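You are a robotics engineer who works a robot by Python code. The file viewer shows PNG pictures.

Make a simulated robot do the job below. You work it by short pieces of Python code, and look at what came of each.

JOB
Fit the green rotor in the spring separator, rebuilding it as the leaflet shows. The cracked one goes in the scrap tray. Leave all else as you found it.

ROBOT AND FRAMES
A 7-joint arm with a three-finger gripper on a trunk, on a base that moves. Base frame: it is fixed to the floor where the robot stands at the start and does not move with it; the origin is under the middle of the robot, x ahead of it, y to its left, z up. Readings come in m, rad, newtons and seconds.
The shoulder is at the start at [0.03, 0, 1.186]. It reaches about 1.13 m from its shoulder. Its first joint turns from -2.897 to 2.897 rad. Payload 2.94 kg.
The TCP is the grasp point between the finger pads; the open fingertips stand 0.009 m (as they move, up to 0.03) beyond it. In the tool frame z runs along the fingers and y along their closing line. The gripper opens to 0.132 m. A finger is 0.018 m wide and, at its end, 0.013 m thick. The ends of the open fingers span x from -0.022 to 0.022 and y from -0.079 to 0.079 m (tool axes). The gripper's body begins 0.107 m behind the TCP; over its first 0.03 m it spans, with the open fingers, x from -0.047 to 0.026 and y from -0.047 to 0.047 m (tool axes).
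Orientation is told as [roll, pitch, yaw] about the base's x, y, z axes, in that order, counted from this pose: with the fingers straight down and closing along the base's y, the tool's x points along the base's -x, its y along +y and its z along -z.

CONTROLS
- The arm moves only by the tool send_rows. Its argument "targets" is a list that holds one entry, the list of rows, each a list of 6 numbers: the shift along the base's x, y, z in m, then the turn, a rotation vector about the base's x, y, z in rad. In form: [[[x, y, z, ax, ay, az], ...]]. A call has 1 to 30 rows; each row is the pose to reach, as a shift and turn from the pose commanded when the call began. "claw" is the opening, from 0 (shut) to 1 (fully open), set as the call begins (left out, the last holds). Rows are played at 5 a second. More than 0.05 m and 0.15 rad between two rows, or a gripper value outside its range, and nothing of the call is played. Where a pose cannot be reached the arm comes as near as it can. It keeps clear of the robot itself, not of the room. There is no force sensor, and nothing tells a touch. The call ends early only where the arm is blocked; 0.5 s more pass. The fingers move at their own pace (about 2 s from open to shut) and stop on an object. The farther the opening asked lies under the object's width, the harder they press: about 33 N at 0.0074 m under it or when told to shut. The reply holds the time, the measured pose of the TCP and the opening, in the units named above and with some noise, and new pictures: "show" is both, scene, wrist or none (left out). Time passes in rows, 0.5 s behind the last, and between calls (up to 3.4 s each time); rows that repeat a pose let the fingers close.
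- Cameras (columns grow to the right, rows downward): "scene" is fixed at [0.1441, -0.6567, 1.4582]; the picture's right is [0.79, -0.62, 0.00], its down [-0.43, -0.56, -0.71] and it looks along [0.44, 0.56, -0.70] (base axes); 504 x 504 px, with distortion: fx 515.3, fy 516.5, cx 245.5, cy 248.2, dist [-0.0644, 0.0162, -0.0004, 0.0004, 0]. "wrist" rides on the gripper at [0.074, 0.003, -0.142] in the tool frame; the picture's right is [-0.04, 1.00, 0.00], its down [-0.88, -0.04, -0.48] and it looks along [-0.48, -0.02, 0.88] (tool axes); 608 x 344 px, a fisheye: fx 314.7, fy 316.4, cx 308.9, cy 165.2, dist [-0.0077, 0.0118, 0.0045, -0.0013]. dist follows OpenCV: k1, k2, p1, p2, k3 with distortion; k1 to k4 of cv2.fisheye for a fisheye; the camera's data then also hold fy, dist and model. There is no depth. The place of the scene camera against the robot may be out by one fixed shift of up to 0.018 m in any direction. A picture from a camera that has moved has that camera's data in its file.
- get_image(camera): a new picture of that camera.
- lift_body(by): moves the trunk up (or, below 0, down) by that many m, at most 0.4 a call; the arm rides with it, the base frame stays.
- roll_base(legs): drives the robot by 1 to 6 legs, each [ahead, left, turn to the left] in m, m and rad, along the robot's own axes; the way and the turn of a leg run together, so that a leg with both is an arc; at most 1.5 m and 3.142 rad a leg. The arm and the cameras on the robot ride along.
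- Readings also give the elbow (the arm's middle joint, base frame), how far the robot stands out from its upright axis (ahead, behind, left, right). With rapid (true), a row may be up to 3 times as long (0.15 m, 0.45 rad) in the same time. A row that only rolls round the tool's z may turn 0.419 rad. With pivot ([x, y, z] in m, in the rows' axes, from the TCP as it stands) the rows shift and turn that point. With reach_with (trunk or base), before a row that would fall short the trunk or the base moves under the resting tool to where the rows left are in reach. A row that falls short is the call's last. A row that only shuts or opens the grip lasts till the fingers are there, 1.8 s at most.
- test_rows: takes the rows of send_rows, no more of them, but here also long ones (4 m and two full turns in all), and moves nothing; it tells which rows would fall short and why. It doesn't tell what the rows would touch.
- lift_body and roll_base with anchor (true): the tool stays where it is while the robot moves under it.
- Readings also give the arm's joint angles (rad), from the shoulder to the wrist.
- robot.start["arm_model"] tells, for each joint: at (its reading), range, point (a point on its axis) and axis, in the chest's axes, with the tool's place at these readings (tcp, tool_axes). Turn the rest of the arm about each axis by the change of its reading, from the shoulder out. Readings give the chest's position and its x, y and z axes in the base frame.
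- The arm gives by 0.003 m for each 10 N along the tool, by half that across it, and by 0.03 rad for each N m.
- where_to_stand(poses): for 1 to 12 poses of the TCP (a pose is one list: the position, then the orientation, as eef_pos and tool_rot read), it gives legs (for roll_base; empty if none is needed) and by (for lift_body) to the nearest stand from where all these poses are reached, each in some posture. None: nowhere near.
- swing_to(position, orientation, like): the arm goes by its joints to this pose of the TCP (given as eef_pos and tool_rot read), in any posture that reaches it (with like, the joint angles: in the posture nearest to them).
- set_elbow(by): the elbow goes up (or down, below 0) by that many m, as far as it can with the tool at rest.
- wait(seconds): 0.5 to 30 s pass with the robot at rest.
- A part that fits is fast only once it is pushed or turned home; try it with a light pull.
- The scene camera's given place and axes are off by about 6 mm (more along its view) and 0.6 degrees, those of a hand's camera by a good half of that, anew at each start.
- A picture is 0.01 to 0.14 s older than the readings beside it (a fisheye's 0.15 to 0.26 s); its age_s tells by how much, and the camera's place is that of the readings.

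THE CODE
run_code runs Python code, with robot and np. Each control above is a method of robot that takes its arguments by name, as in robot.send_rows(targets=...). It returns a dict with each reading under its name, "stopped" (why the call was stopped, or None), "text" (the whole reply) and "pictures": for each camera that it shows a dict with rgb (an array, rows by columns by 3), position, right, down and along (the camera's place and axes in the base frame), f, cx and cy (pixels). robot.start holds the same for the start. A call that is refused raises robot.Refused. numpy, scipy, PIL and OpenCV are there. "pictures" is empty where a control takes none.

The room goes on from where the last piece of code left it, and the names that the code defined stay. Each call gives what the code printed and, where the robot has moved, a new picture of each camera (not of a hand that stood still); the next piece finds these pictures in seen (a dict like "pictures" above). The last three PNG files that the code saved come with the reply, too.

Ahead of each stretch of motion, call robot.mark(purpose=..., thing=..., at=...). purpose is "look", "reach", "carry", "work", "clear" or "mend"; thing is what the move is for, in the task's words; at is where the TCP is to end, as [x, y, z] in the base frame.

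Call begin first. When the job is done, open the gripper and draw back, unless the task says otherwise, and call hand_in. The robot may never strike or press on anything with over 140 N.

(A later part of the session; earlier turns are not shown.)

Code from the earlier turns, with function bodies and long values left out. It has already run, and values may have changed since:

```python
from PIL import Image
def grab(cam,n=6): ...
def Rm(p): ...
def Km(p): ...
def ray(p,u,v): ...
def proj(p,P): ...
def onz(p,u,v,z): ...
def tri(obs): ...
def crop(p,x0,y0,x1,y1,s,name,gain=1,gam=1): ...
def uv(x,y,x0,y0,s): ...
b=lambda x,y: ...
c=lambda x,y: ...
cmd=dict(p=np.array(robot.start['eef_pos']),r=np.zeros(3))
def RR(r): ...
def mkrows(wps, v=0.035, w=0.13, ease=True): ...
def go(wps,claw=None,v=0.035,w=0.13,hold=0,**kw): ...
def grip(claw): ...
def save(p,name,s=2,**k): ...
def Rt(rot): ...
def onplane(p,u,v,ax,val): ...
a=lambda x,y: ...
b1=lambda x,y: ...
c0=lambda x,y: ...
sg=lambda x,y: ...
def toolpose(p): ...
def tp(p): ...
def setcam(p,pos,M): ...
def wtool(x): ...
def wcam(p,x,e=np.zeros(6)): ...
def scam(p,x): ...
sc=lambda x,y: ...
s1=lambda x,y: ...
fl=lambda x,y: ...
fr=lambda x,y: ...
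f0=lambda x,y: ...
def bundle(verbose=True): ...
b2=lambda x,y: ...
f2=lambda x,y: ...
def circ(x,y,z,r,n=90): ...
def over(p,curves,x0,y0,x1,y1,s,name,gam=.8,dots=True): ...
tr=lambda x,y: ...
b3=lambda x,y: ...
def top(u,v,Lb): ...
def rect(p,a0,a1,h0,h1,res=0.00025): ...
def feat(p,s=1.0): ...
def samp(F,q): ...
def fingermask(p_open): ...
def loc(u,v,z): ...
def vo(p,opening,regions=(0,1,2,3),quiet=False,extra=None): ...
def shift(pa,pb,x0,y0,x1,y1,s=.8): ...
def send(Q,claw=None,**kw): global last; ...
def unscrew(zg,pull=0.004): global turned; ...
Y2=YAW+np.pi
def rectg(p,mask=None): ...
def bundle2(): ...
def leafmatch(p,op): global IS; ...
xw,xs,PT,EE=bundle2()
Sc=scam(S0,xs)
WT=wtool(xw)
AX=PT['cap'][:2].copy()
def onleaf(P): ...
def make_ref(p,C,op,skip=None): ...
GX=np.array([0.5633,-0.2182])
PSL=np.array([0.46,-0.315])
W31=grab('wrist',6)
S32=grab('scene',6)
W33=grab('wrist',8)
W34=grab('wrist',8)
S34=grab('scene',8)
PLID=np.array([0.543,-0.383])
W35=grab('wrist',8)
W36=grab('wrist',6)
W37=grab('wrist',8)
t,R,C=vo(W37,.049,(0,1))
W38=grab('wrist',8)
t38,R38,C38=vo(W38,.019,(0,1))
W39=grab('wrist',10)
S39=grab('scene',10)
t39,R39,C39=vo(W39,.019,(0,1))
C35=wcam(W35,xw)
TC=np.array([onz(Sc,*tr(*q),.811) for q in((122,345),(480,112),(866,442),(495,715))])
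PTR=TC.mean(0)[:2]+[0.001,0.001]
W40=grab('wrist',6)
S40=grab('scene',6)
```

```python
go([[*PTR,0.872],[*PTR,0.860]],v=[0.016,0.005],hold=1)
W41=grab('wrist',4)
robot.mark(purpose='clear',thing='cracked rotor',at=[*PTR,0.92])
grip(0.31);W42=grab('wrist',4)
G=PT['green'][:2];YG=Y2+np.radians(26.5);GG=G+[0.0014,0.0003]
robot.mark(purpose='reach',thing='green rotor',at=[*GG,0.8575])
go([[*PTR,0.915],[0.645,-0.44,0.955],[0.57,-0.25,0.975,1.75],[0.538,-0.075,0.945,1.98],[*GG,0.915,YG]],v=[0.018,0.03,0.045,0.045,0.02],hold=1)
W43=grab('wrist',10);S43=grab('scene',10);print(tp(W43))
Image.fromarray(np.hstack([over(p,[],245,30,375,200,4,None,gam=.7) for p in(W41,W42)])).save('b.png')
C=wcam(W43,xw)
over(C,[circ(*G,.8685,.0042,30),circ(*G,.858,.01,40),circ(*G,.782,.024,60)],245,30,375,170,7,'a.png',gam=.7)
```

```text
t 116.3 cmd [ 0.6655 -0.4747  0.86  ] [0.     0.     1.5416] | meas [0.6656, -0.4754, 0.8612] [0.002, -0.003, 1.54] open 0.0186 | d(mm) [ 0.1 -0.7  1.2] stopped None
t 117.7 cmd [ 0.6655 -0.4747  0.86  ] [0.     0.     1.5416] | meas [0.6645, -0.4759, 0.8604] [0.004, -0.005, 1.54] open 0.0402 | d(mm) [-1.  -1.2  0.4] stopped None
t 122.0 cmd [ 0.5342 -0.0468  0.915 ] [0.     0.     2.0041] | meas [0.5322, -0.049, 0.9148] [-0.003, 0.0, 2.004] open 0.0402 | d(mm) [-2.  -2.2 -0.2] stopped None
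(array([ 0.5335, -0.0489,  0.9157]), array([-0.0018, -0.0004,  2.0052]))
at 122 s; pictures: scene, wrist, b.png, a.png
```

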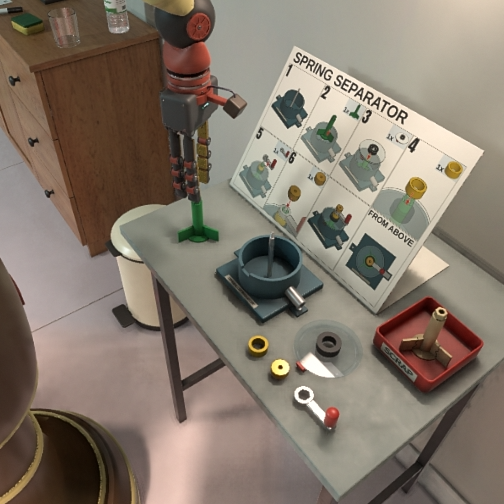

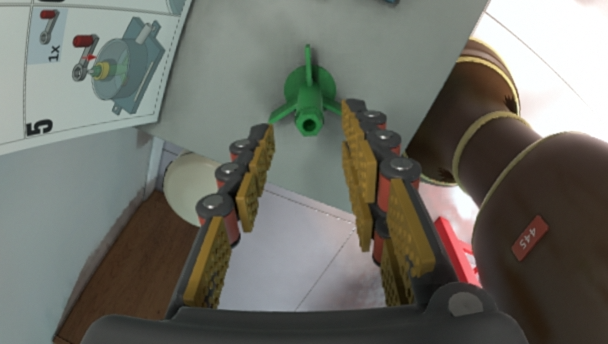

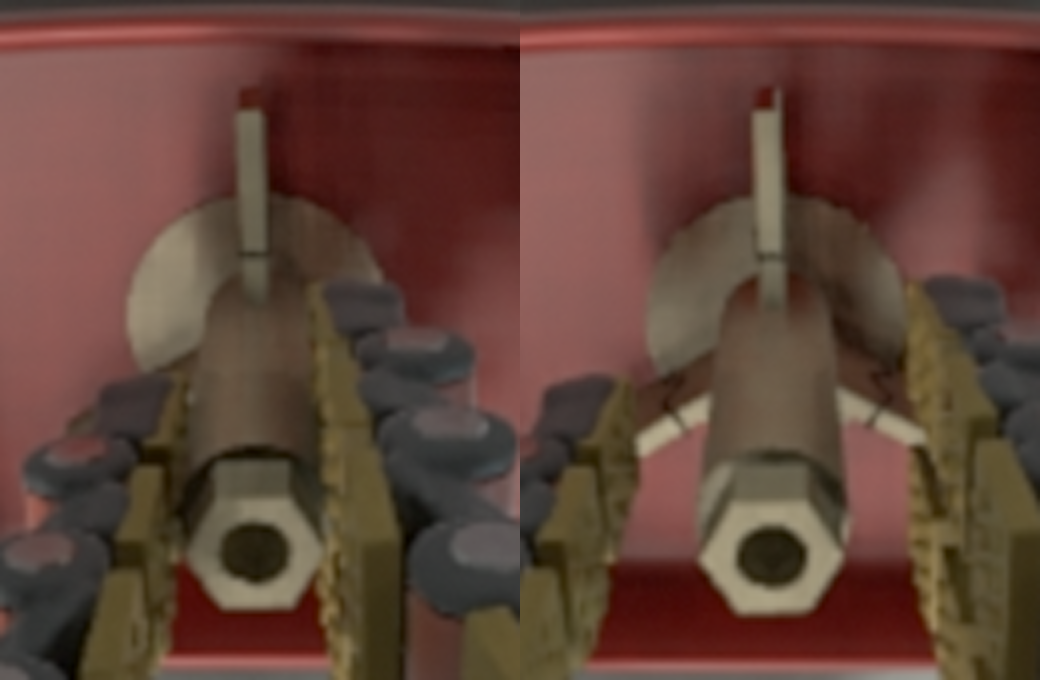

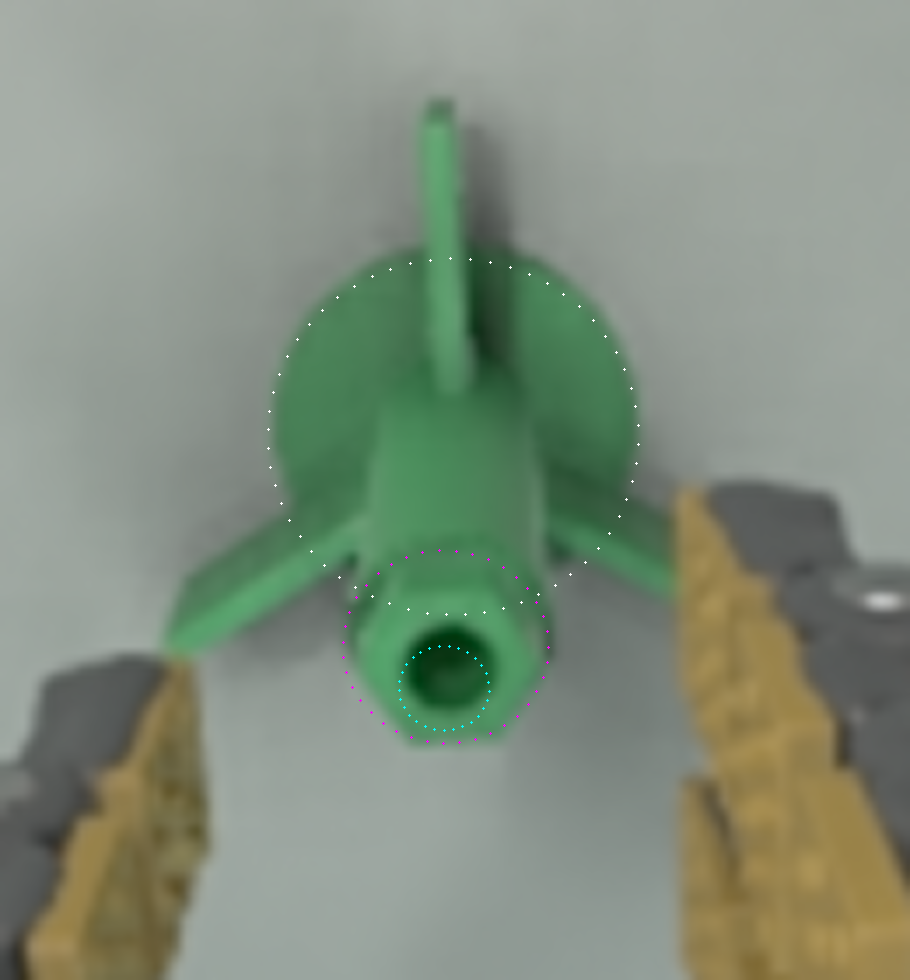

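```python
po=onplane(WT,*uv(318,687,245,30,5),2,-.0102);pg=onplane(WT,*uv(451,667,245,30,7),2,.0463);print(po,pg)
Rn=Rt([0,0,YG]);d=Rn@np.r_[pg[:2]-[0,0.0003],0];print(d)
GG2=cmd['p'][:2]+d[:2]
robot.mark(purpose='reach',thing='green rotor',at=[*GG2,0.858])
go([[*GG2,0.90],[*GG2,0.858]],v=0.015,hold=1)
W44=grab('wrist',8)
print(onplane(WT,*uv(318,687,245,30,5),2,-.0102))
Image.fromarray(np.hstack([over(p,[],245,30,375,200,5,None,gam=.7) for p in(W37,W44)])).save('a.png')
```

```text
[ 0.0008  0.0009 -0.0102] [0.0005 0.0008 0.0463]
[-0.0002 -0.0007  0.    ]
t 123.6 cmd [ 0.5339 -0.0475  0.858 ] [0.     0.     2.0041] | meas [0.5326, -0.0493, 0.8571] [-0.003, 0.0, 2.004] open 0.0402 | d(mm) [-1.3 -1.8 -0.9] stopped None
[ 0.0008  0.0009 -0.0102]
at 124 s; pictures: scene, wrist, a.png
```

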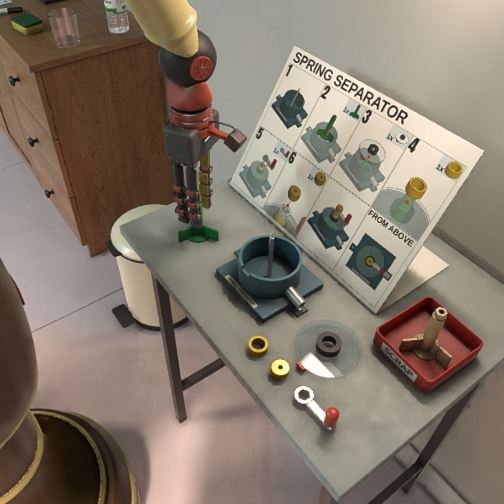

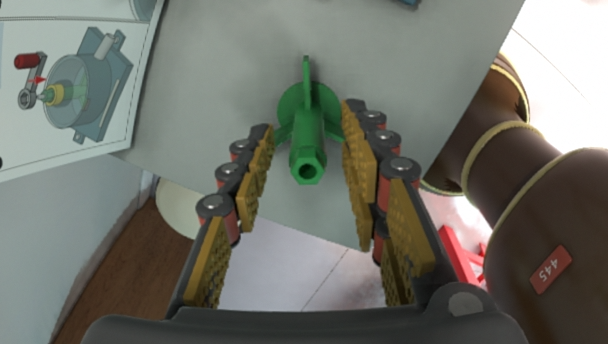

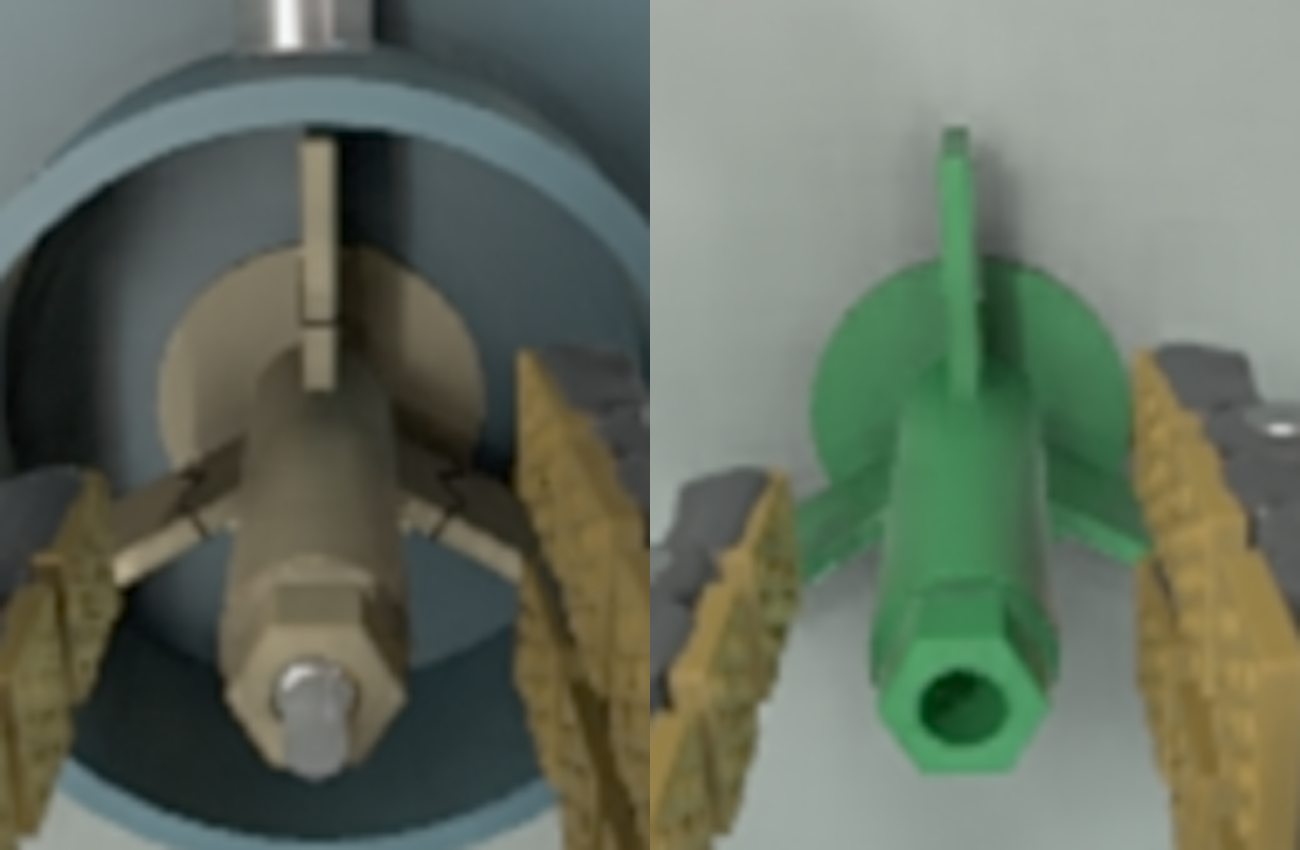

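```python
GG3=GG2+np.array([-0.0005,0.0011])
go([[*GG3,0.858]],claw=0.095,hold=5)
W45=grab('wrist',8)
robot.mark(purpose='carry',thing='green rotor',at=[*GX,0.8705])
assert 0.016<last['opening']<0.021
go([[*GG3,0.875],[0.536,-0.062,0.935,1.95],[0.548,-0.13,0.99,1.72],[0.561,-0.205,0.995,1.56],[*GX,0.985,Y2]],v=[0.012,0.03,0.035,0.03,0.01],hold=1)
W46=grab('wrist',10);S46=grab('scene',10);t46,R46,C46=vo(W46,.019,(0,1))
Image.fromarray(np.hstack([over(p,[],255,40,365,195,4,None,gam=.7) for p in(W39,W45,W46)])).save('a.png')
Image.fromarray(np.hstack([over(p,[],235,190,305,280,9,None) for p in(S39,S46)])).save('b.png')
```

```text
t 125.3 cmd [ 0.5334 -0.0464  0.858 ] [0.     0.     2.0041] | meas [0.532, -0.0476, 0.8584] [0.001, 0.001, 2.005] open 0.0184 | d(mm) [-1.4 -1.2  0.4] stopped None
t 128.9 cmd [ 0.5633 -0.2182  0.985 ] [0.     0.     1.5416] | meas [0.5626, -0.2192, 0.986] [-0.001, 0.001, 1.543] open 0.0184 | d(mm) [-0.7 -1.   1. ] stopped None
VO tcp [ 0.5619 -0.2203  0.986 ] rpy [-0.0058  0.0006  1.546 ] tip [ 0.562  -0.2203  0.962 ] e [-1.1085 -0.1156 -0.0434 -1.1884 -4.0176  0.1256] cost 0.0171
at 129 s; pictures: scene, wrist, a.png, b.png
```

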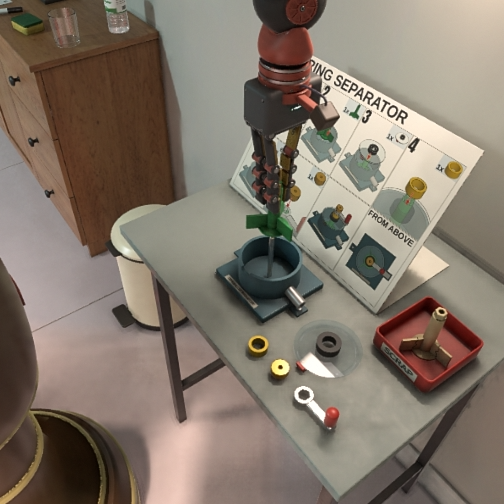

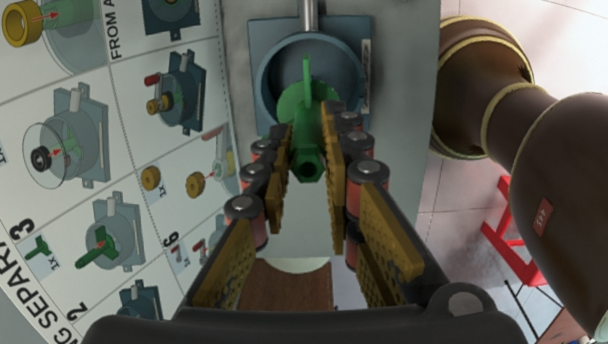

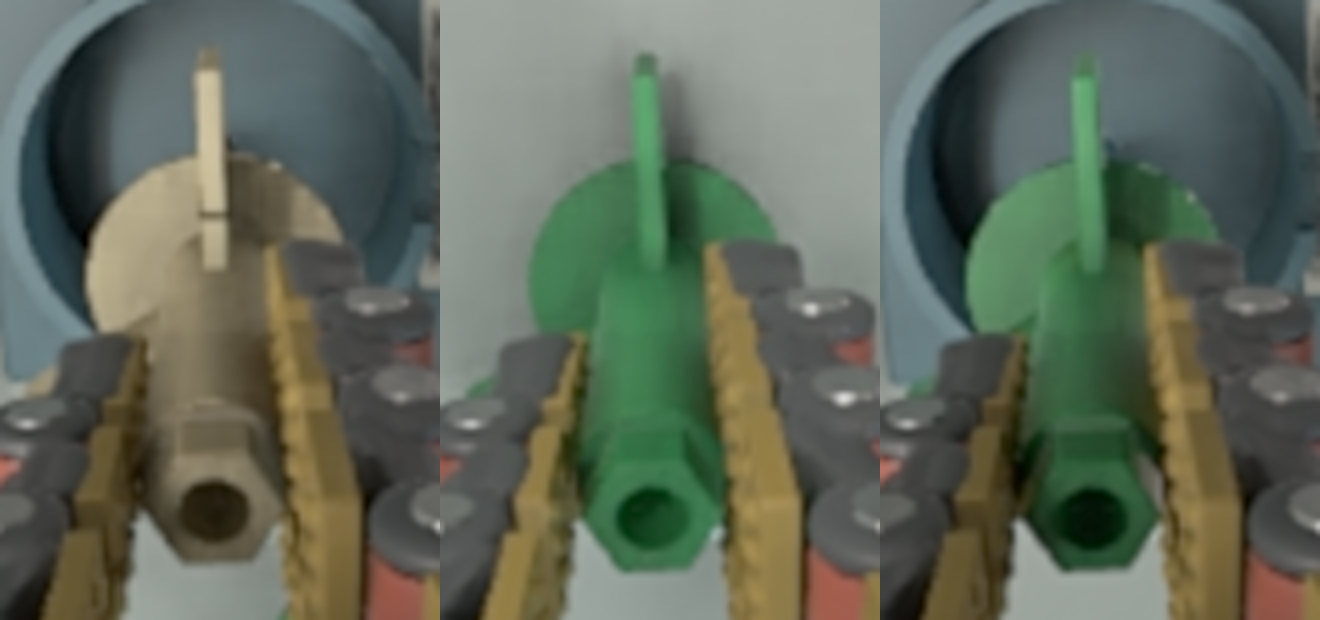

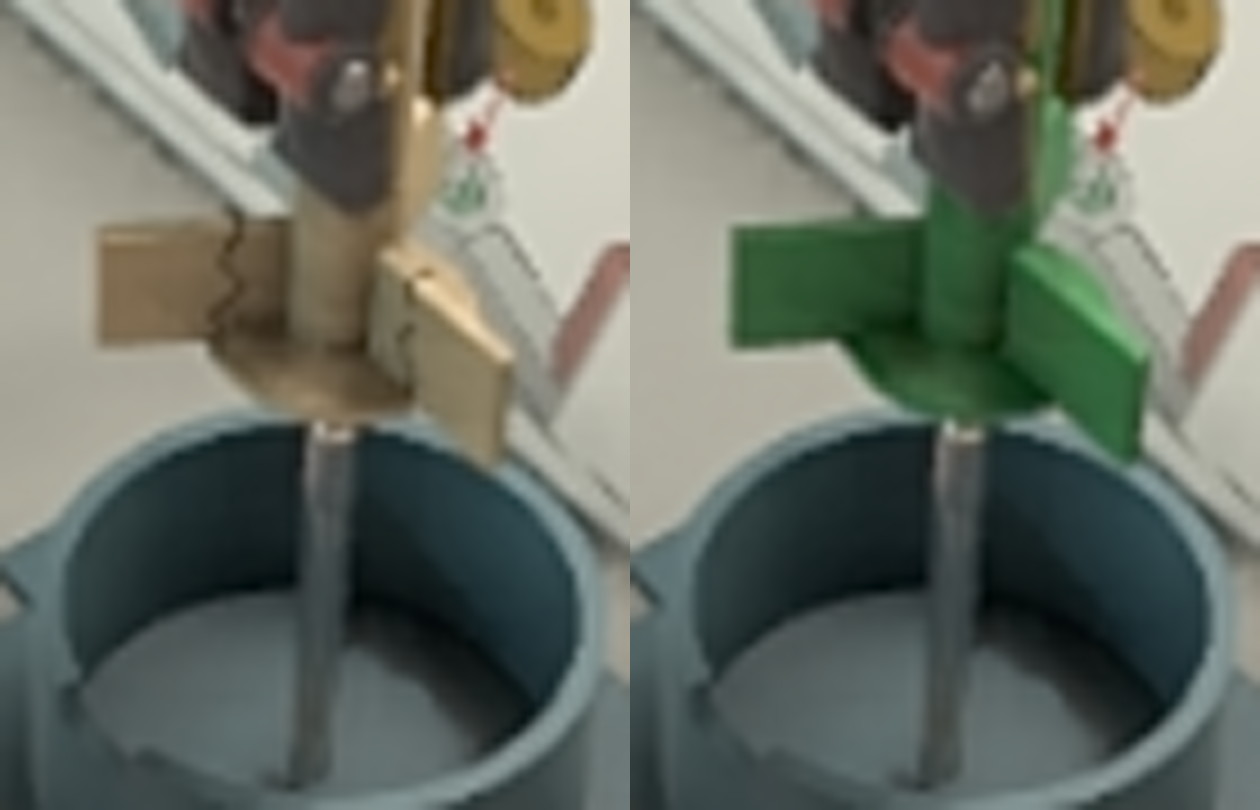

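```python
def bot(t,R,p): return t+R@np.array(p)
print(bot(t39,R39,[.0008,.0009,.08]),bot(t38,R38,[.0008,.0009,.08]),bot(t46,R46,[-.0003,.0008,.08]),AX)
GR=np.array([0.5638,-0.2165])
robot.mark(purpose='work',thing='green rotor',at=[*GR,0.8705])
go([[*GR,0.981],[*GR,0.9775]],v=0.003,hold=1)
W47=grab('wrist',10);S47=grab('scene',10);t,R,C=vo(W47,.019,(0,1));print(bot(t,R,[-.0003,.0008,.08]))
```

```text
[ 0.5606 -0.2193  0.906 ] [ 0.5613 -0.2187  0.7922] [ 0.5615 -0.22    0.906 ] [ 0.5617 -0.2185]
t 129.8 cmd [ 0.5638 -0.2165  0.9775] [0.     0.     1.5416] | meas [0.5615, -0.2165, 0.9789] [-0.001, -0.001, 1.543] open 0.0184 | d(mm) [-2.3  0.   1.4] stopped None
VO tcp [ 0.5627 -0.2169  0.98  ] rpy [-0.0055  0.0016  1.5455] tip [ 0.5628 -0.2169  0.956 ] e [-0.011   0.1715  2.2625 -2.7232 -1.8189 -1.5791] cost 0.0149
[ 0.5623 -0.2167  0.9   ]
at 130 s; pictures: scene, wrist
```

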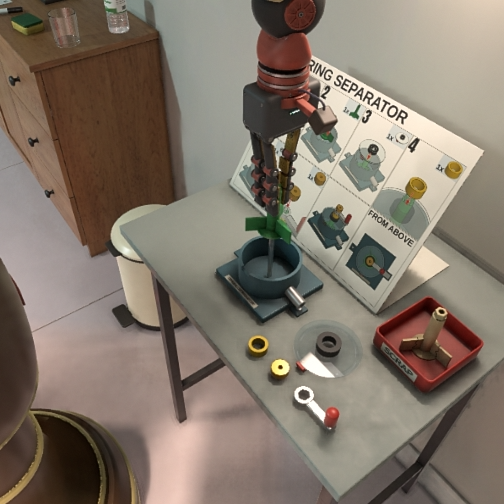

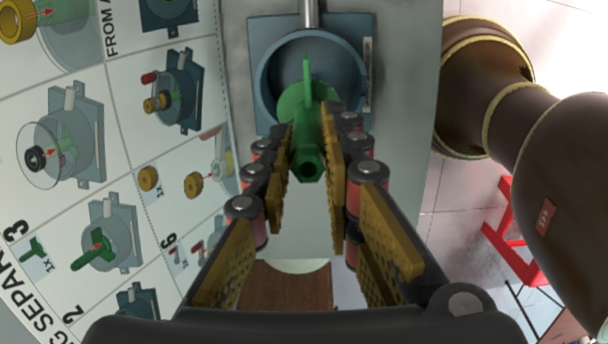

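```python
GR=np.array([0.5633,-0.2179])
go([[*GR,0.976],[*GR,0.968]],v=[0.002,0.003])
ok=last['eef_pos'][2]-cmd['p'][2]<0.0035
if ok:
    go([[*GR,0.955]],v=0.004);ok=last['eef_pos'][2]-cmd['p'][2]<0.0035
W48=grab('wrist',10);S48=grab('scene',10);t,R,C=vo(W48,.019,(0,1));print(bot(t,R,[-.0003,.0008,.08]),ok)
Image.fromarray(np.hstack([over(p,[],255,40,365,195,5,None,gam=.7) for p in(W47,W48)])).save('a.png')
Image.fromarray(np.hstack([over(p,[],235,190,305,280,9,None) for p in(S47,S48)])).save('b.png')
```

```text
t 131.2 cmd [ 0.5633 -0.2179  0.968 ] [0.     0.     1.5416] | meas [0.5623, -0.219, 0.9688] [-0.001, -0.001, 1.543] open 0.0184 | d(mm) [-1.  -1.1  0.8] stopped None
t 132.5 cmd [ 0.5633 -0.2179  0.955 ] [0.     0.     1.5416] | meas [0.5623, -0.2189, 0.9553] [-0.001, 0.001, 1.543] open 0.0184 | d(mm) [-1.  -1.   0.3] stopped None
VO tcp [ 0.5621 -0.2187  0.956 ] rpy [-0.0051  0.0007  1.546 ] tip [ 0.5622 -0.2187  0.932 ] e [-0.7696 -0.3916 -0.225  -1.9047 -1.8368  0.7005] cost 0.0119
[ 0.5617 -0.2184  0.876 ] True
at 133 s; pictures: scene, wrist, a.png, b.png
```

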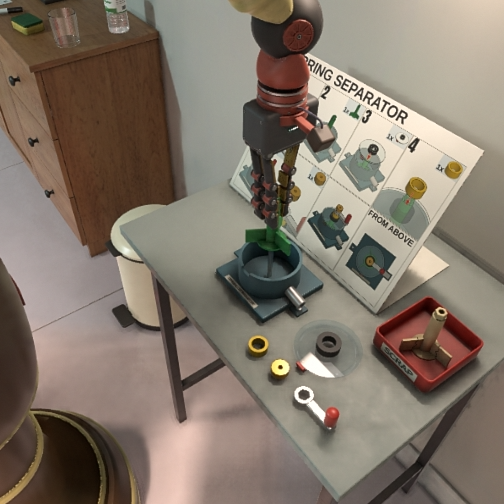

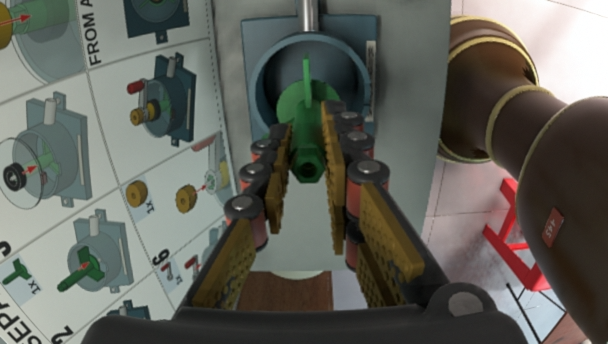

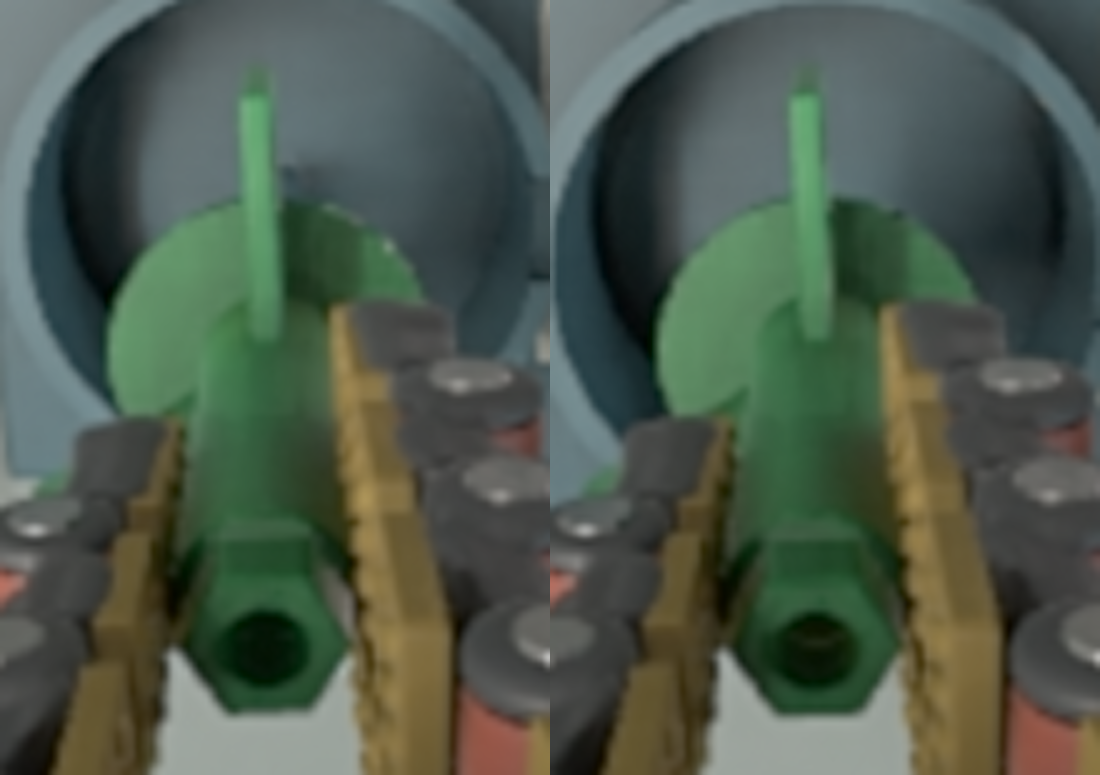

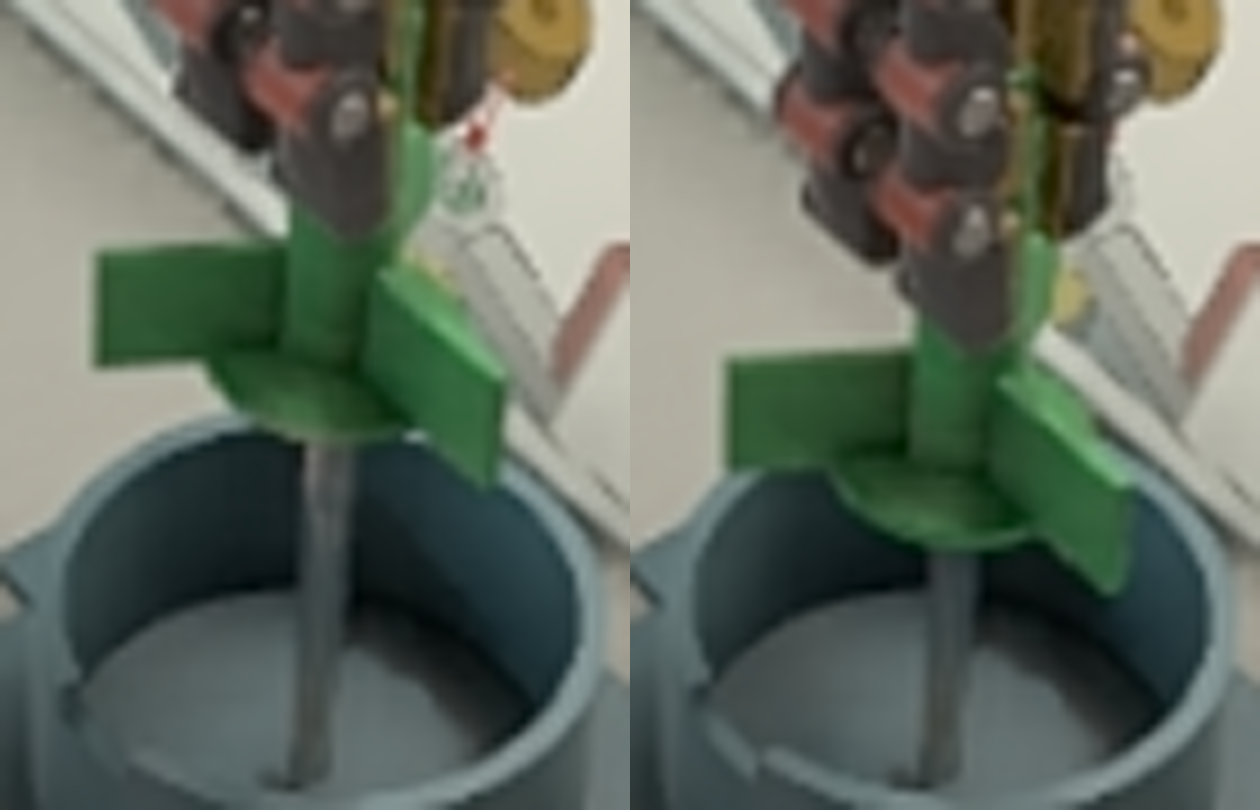

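```python
go([[*GR,0.88],[*GR,0.8688]],v=[0.014,0.005],hold=1)
W49=grab('wrist',8);t,R,C=vo(W49,.019,(0,1))
if last['eef_pos'][2]<0.874:
    robot.mark(purpose='clear',thing='green rotor',at=[*GR,0.94])
    grip(0.37)
W50=grab('wrist',8);t50,R50,C50=vo(W50,.049,(0,1))
Image.fromarray(np.hstack([over(p,[],250,30,370,200,4,None,gam=.7) for p in(W37,W49,W50)])).save('a.png')
```

```text
t 134.6 cmd [ 0.5633 -0.2179  0.8688] [0.     0.     1.5416] | meas [0.5619, -0.2191, 0.8719] [-0.001, -0.001, 1.543] open 0.0184 | d(mm) [-1.4 -1.2  3.1] stopped None
VO tcp [ 0.5623 -0.2188  0.872 ] rpy [-0.003  -0.0004  1.5454] tip [ 0.5623 -0.2188  0.848 ] e [ 0.9942  0.3923  0.171  -1.3772 -0.3684 -1.0072] cost 0.0331
t 135.8 cmd [ 0.5633 -0.2179  0.8688] [0.     0.     1.5416] | meas [0.5615, -0.2193, 0.8705] [0.001, -0.001, 1.543] open 0.0483 | d(mm) [-1.8 -1.4  1.7] stopped None
VO tcp [ 0.562  -0.2187  0.8701] rpy [-0.0008 -0.0021  1.5458] tip [ 0.5621 -0.2186  0.8461] e [-0.829  -1.2728  0.4661 -0.6338 -0.7937 -1.1109] cost 0.0376
at 136 s; pictures: scene, wrist, a.png
```

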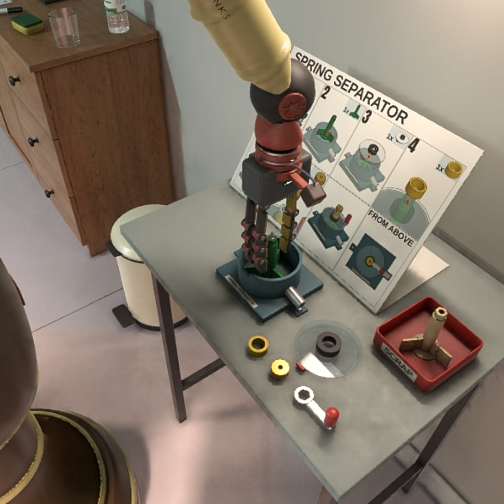

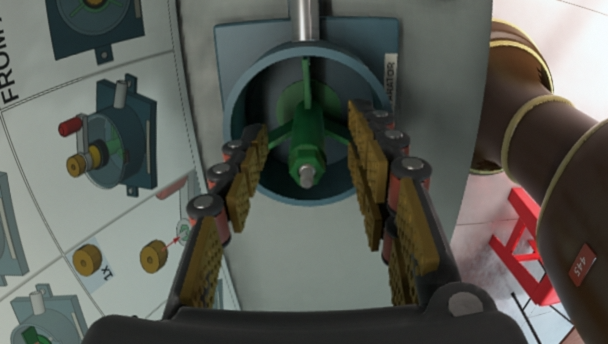

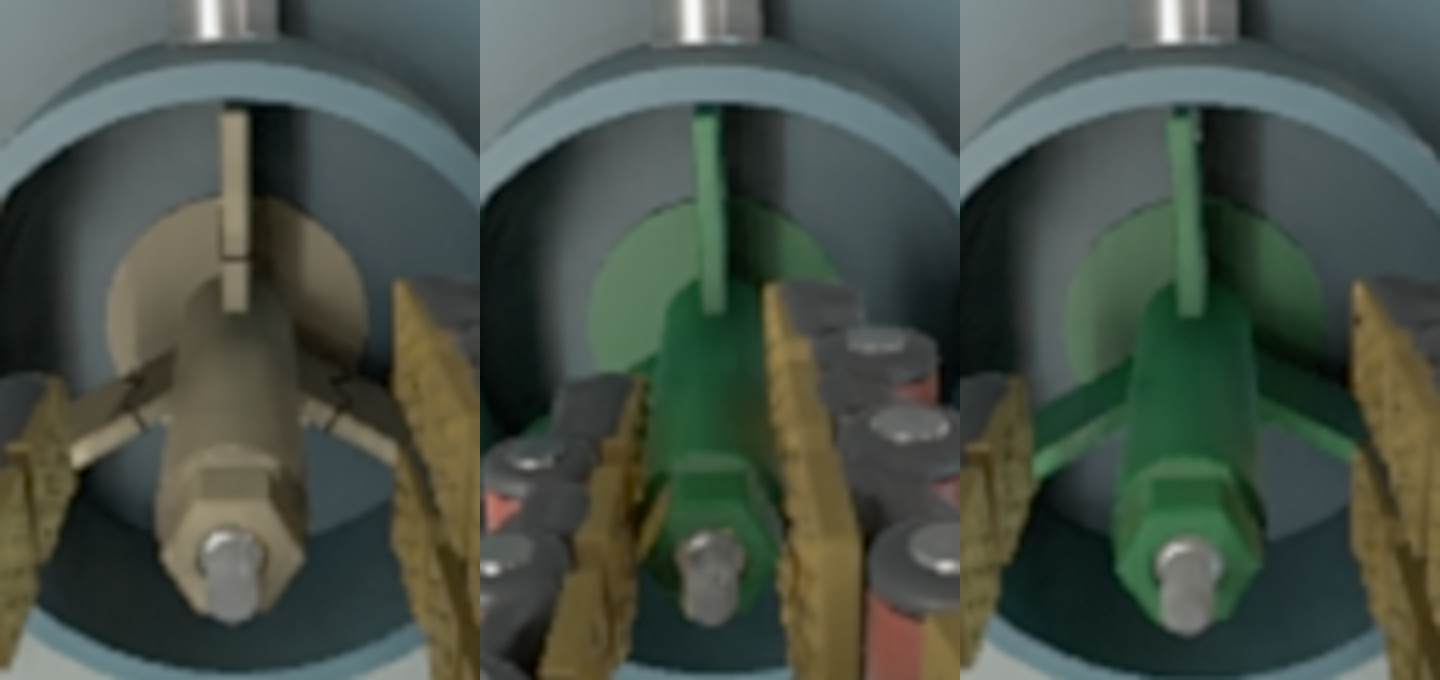

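```python
robot.mark(purpose='reach',thing='lid',at=[*PLID,0.8187])
go([[*GR,0.925],[0.561,-0.235,0.945],[0.551,-0.32,0.925],[0.544,-0.378,0.875],[*PLID,0.85],[*PLID,0.8187]],v=[0.02,0.02,0.035,0.03,0.018,0.012],hold=1)
W51=grab('wrist',8);print(shift(W36,W51,283,103,335,175),shift(W33,W51,283,103,335,125))
Image.fromarray(np.hstack([over(p,[],210,30,410,220,3,None,gam=.7) for p in(W36,W51)])).save('a.png')
```

```text
t 139.1 cmd [ 0.543  -0.383   0.8187] [0.     0.     1.5416] | meas [0.5411, -0.3835, 0.8204] [-0.001, -0.002, 1.545] open 0.0483 | d(mm) [-1.9 -0.5  1.7] stopped None
[-0.4291 -1.3626] [ 0.216  -0.9123]
at 139 s; pictures: scene, wrist, a.png
```

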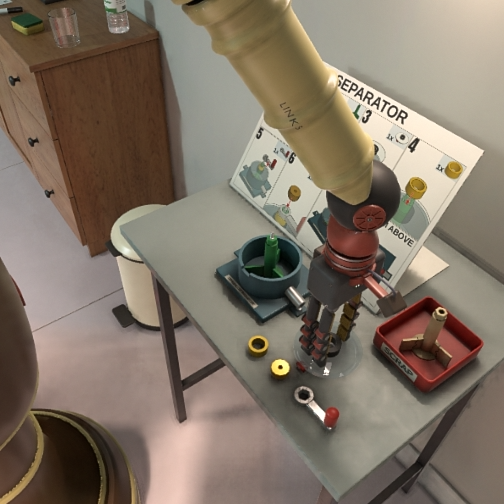

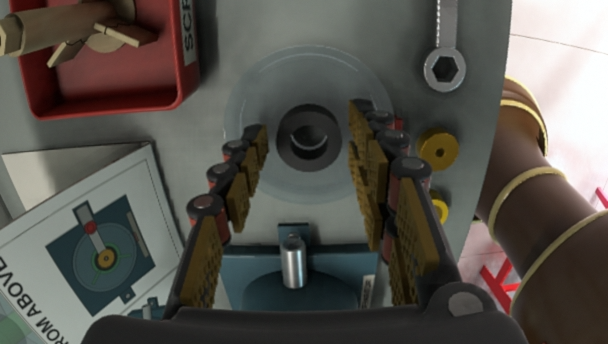

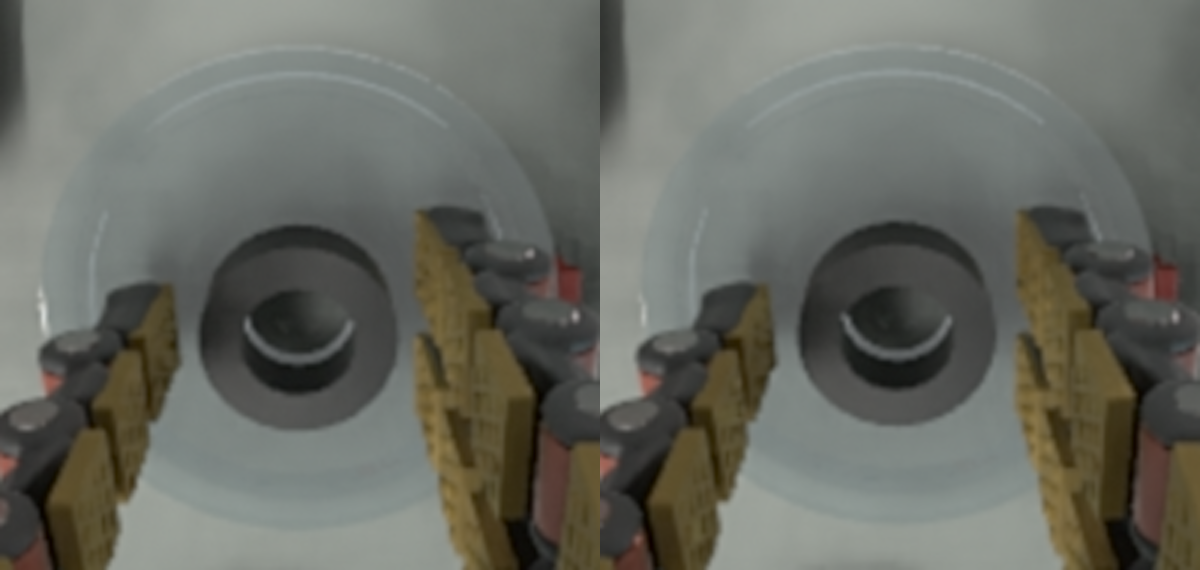

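```python
grip(0.23)
W52=grab('wrist',8)
GL=np.array([0.5634,-0.2176])
robot.mark(purpose='carry',thing='lid',at=[*GL,0.8725])
assert 0.034<last['opening']<0.039
go([[*PLID,0.84],[0.544,-0.375,0.89],[0.55,-0.315,0.945],[0.561,-0.24,0.955],[*GL,0.95],[*GL,0.94]],v=[0.012,0.025,0.03,0.03,0.015,0.006],hold=1)
W53=grab('wrist',10);S53=grab('scene',8);t53,R53,C53=vo(W53,.036,(0,1))
print(shift(W34,W53,283,103,335,175),shift(W34,W53,388,112,405,146))
Image.fromarray(np.hstack([over(p,[],210,30,410,220,3,None,gam=.7) for p in(W34,W53)])).save('a.png')
Image.fromarray(np.hstack([over(p,[],232,195,312,290,7,None) for p in(S34,S53)])).save('b.png')
```

```text
t 140.8 cmd [ 0.543  -0.383   0.8187] [0.     0.     1.5416] | meas [0.5419, -0.3824, 0.8196] [-0.001, -0.002, 1.545] open 0.037 | d(mm) [-1.1  0.6  0.9] stopped None
t 144.1 cmd [ 0.5634 -0.2176  0.94  ] [0.     0.     1.5416] | meas [0.5621, -0.2179, 0.9412] [0.001, -0.002, 1.545] open 0.037 | d(mm) [-1.3 -0.3  1.2] stopped None
VO tcp [ 0.5619 -0.2177  0.9409] rpy [-0.0023 -0.0028  1.5449] tip [ 0.5619 -0.2176  0.9169] e [-0.476   0.689   0.2744 -0.0451 -4.8355 -2.9869] cost 0.0132
[0.0584 0.3441] [-0.0084  0.4432]
at 144 s; pictures: scene, wrist, a.png, b.png
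```

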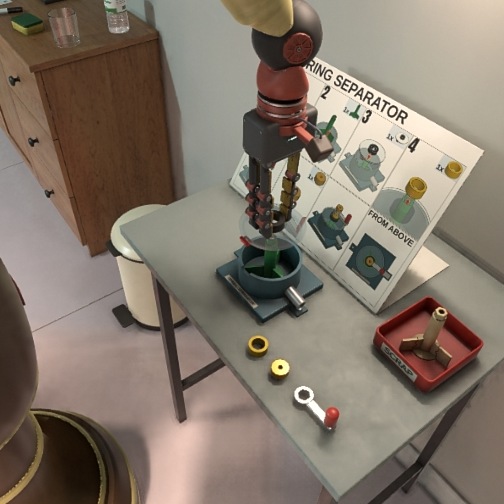

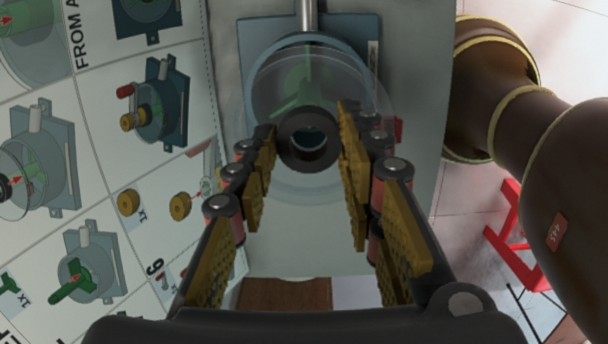

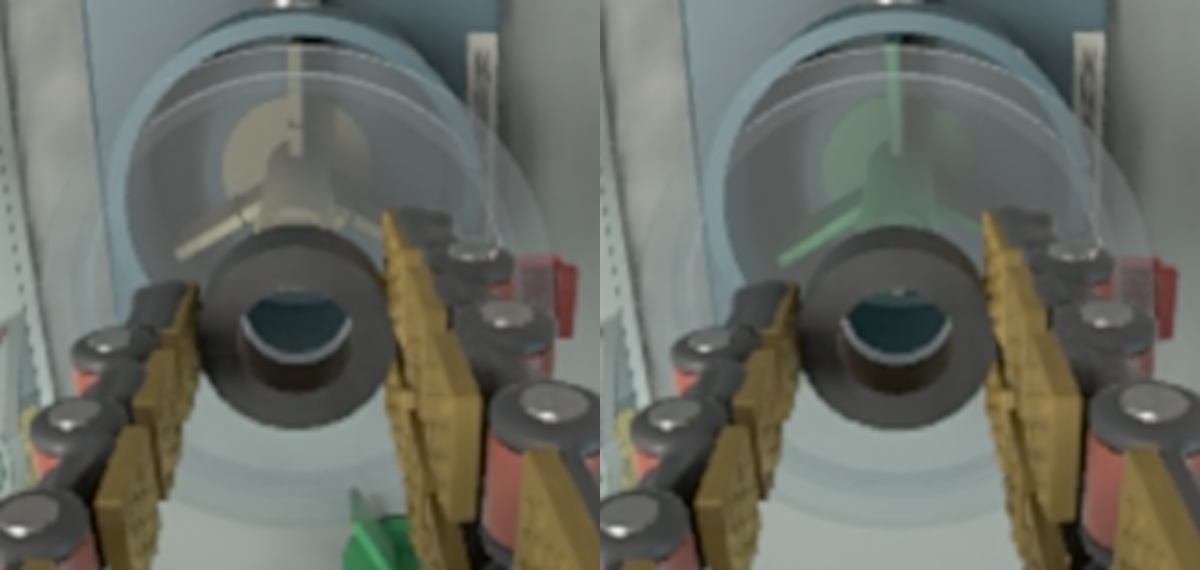

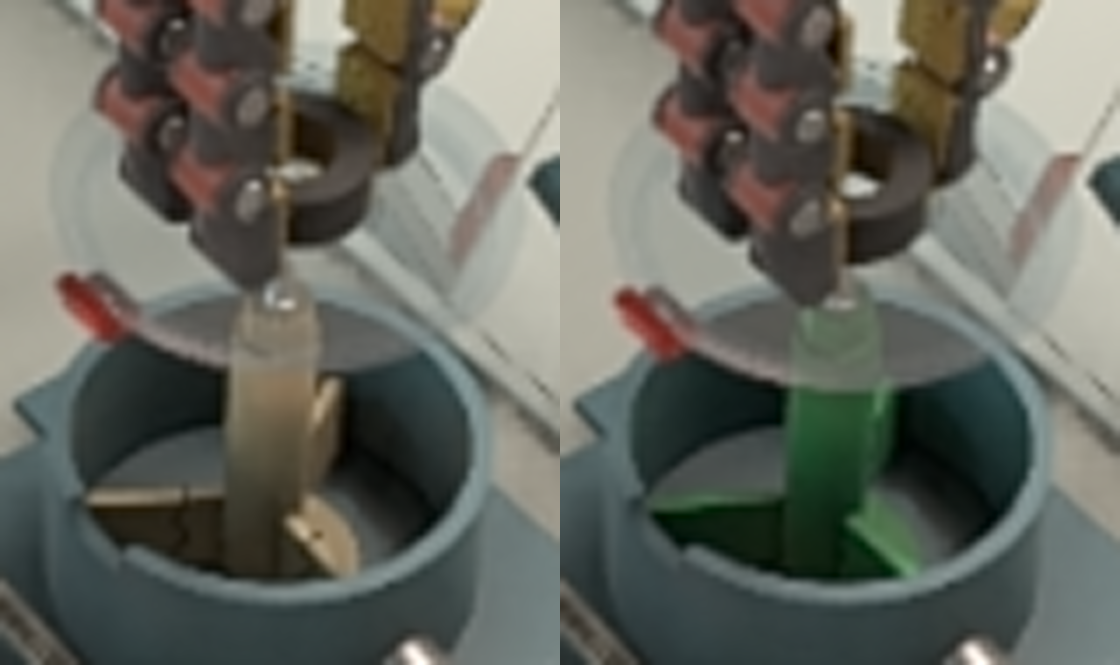

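```python
GL=np.array([0.5633,-0.2182])
robot.mark(purpose='work',thing='lid',at=[*GL,0.871])
go([[*GL,0.921],[*GL,0.900]],v=[0.009,0.0045])
ok=last['eef_pos'][2]-cmd['p'][2]<0.0035
if ok: go([[*GL,0.884],[*GL,0.871]],v=[0.008,0.0035],hold=1)
W54=grab('wrist',10);S54=grab('scene',8);t,R,C=vo(W54,.036,(0,1));vo(W33,.036,(0,1))
Image.fromarray(np.hstack([over(p,[],210,30,410,220,3,None,gam=.7) for p in(W33,W54)])).save('a.png')
Image.fromarray(np.hstack([over(p,[],232,215,312,300,7,None) for p in(S32,S54)])).save('b.png')
```

```text
t 146.2 cmd [ 0.5633 -0.2182  0.9   ] [0.     0.     1.5416] | meas [0.5615, -0.2189, 0.9002] [0.001, -0.002, 1.545] open 0.037 | d(mm) [-1.8 -0.7  0.2] stopped None
t 147.9 cmd [ 0.5633 -0.2182  0.871 ] [0.     0.     1.5416] | meas [0.563, -0.2194, 0.8745] [0.001, -0.002, 1.545] open 0.037 | d(mm) [-0.3 -1.2  3.5] stopped None
VO tcp [ 0.5628 -0.2189  0.8741] rpy [ 0.0011 -0.0028  1.5449] tip [ 0.5628 -0.2188  0.8501] e [ 0.6365  0.032  -0.069  -0.5158 -1.2829  0.9025] cost 0.033
VO tcp [ 0.5623 -0.2185  0.8741] rpy [-0.0003 -0.      1.5408] tip [ 0.5623 -0.2185  0.8501] e [ 0.1319 -0.2509  0.2152 -3.2831 -0.8982 -0.2634] cost 0.034
at 148 s; pictures: scene, wrist, a.png, b.png
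```

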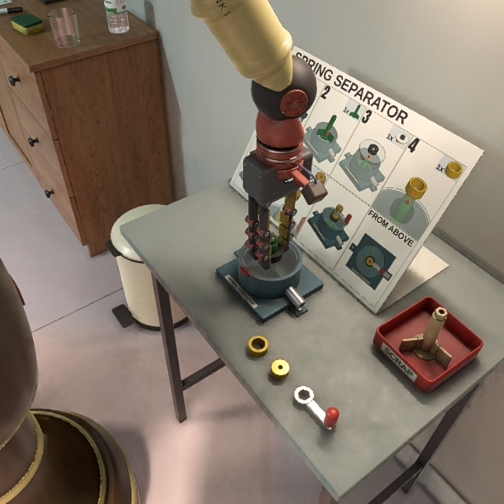

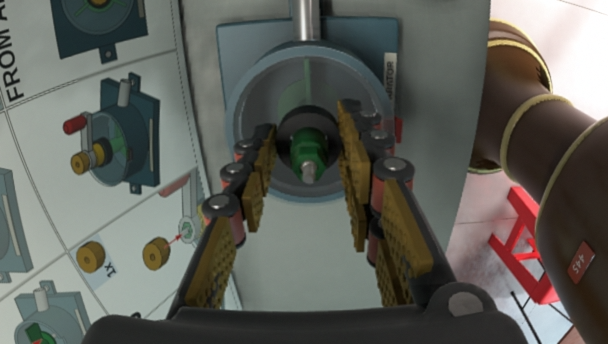

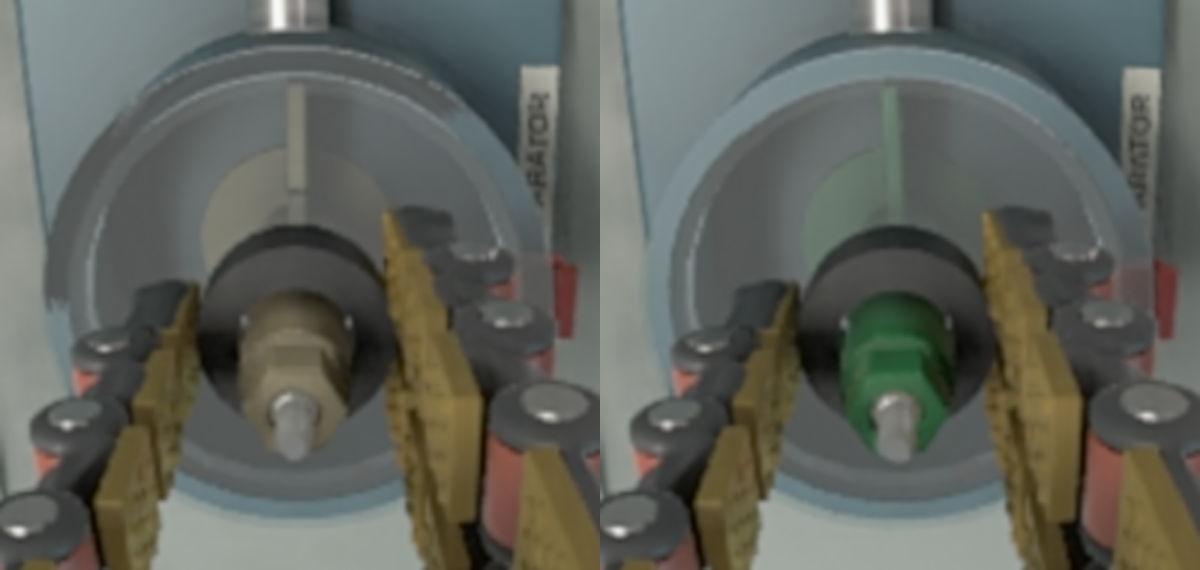

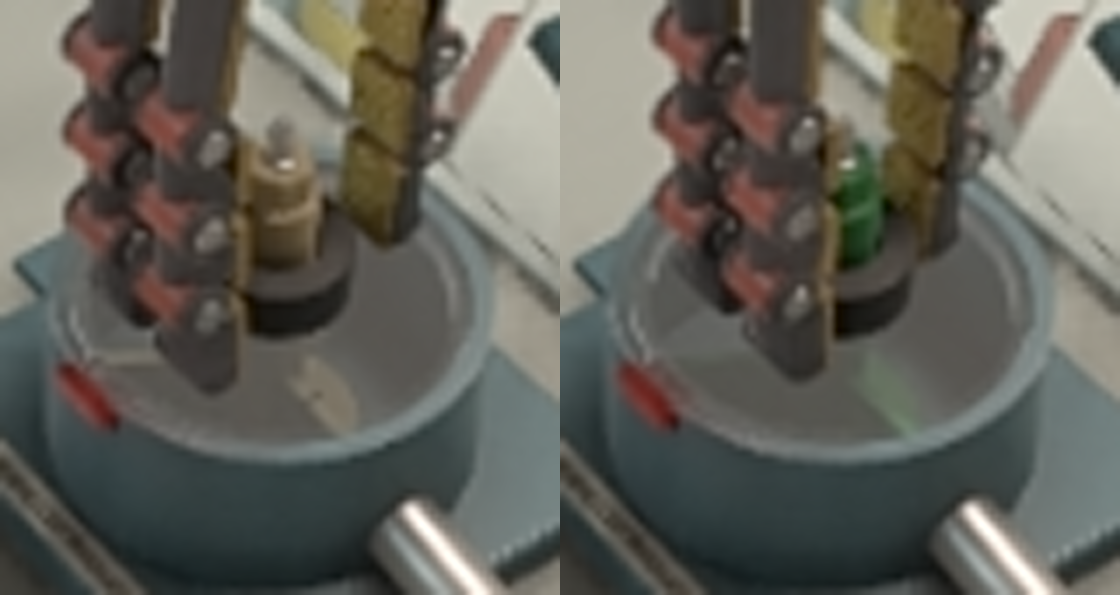

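```python
robot.mark(purpose='clear',thing='lid',at=[*GL,0.94])
go([[*GL,0.873]],claw=0.37,hold=3)
robot.mark(purpose='reach',thing='yellow sleeve',at=[*PSL,0.8097])
go([[*GL,0.925],[0.55,-0.23,0.945],[0.50,-0.28,0.915],[0.464,-0.311,0.865],[*PSL,0.84],[*PSL,0.8097]],v=[0.02,0.02,0.035,0.03,0.018,0.012],hold=1)
W55=grab('wrist',8);print(shift(W31,W55,281,108,337,170))
Image.fromarray(np.hstack([over(p,[],250,90,370,190,5,None,gam=.7) for p in(W31,W55)])).save('a.png')
```

```text
t 148.8 cmd [ 0.5633 -0.2182  0.873 ] [0.     0.     1.5416] | meas [0.5618, -0.2183, 0.8746] [0.002, -0.006, 1.545] open 0.049 | d(mm) [-1.5 -0.1  1.6] stopped None
t 152.0 cmd [ 0.46   -0.315   0.8097] [0.     0.     1.5416] | meas [0.4588, -0.3173, 0.8107] [0.002, -0.006, 1.545] open 0.049 | d(mm) [-1.2 -2.3  1. ] stopped None
[1.5941 0.3337]
at 152 s; pictures: scene, wrist, a.png
```

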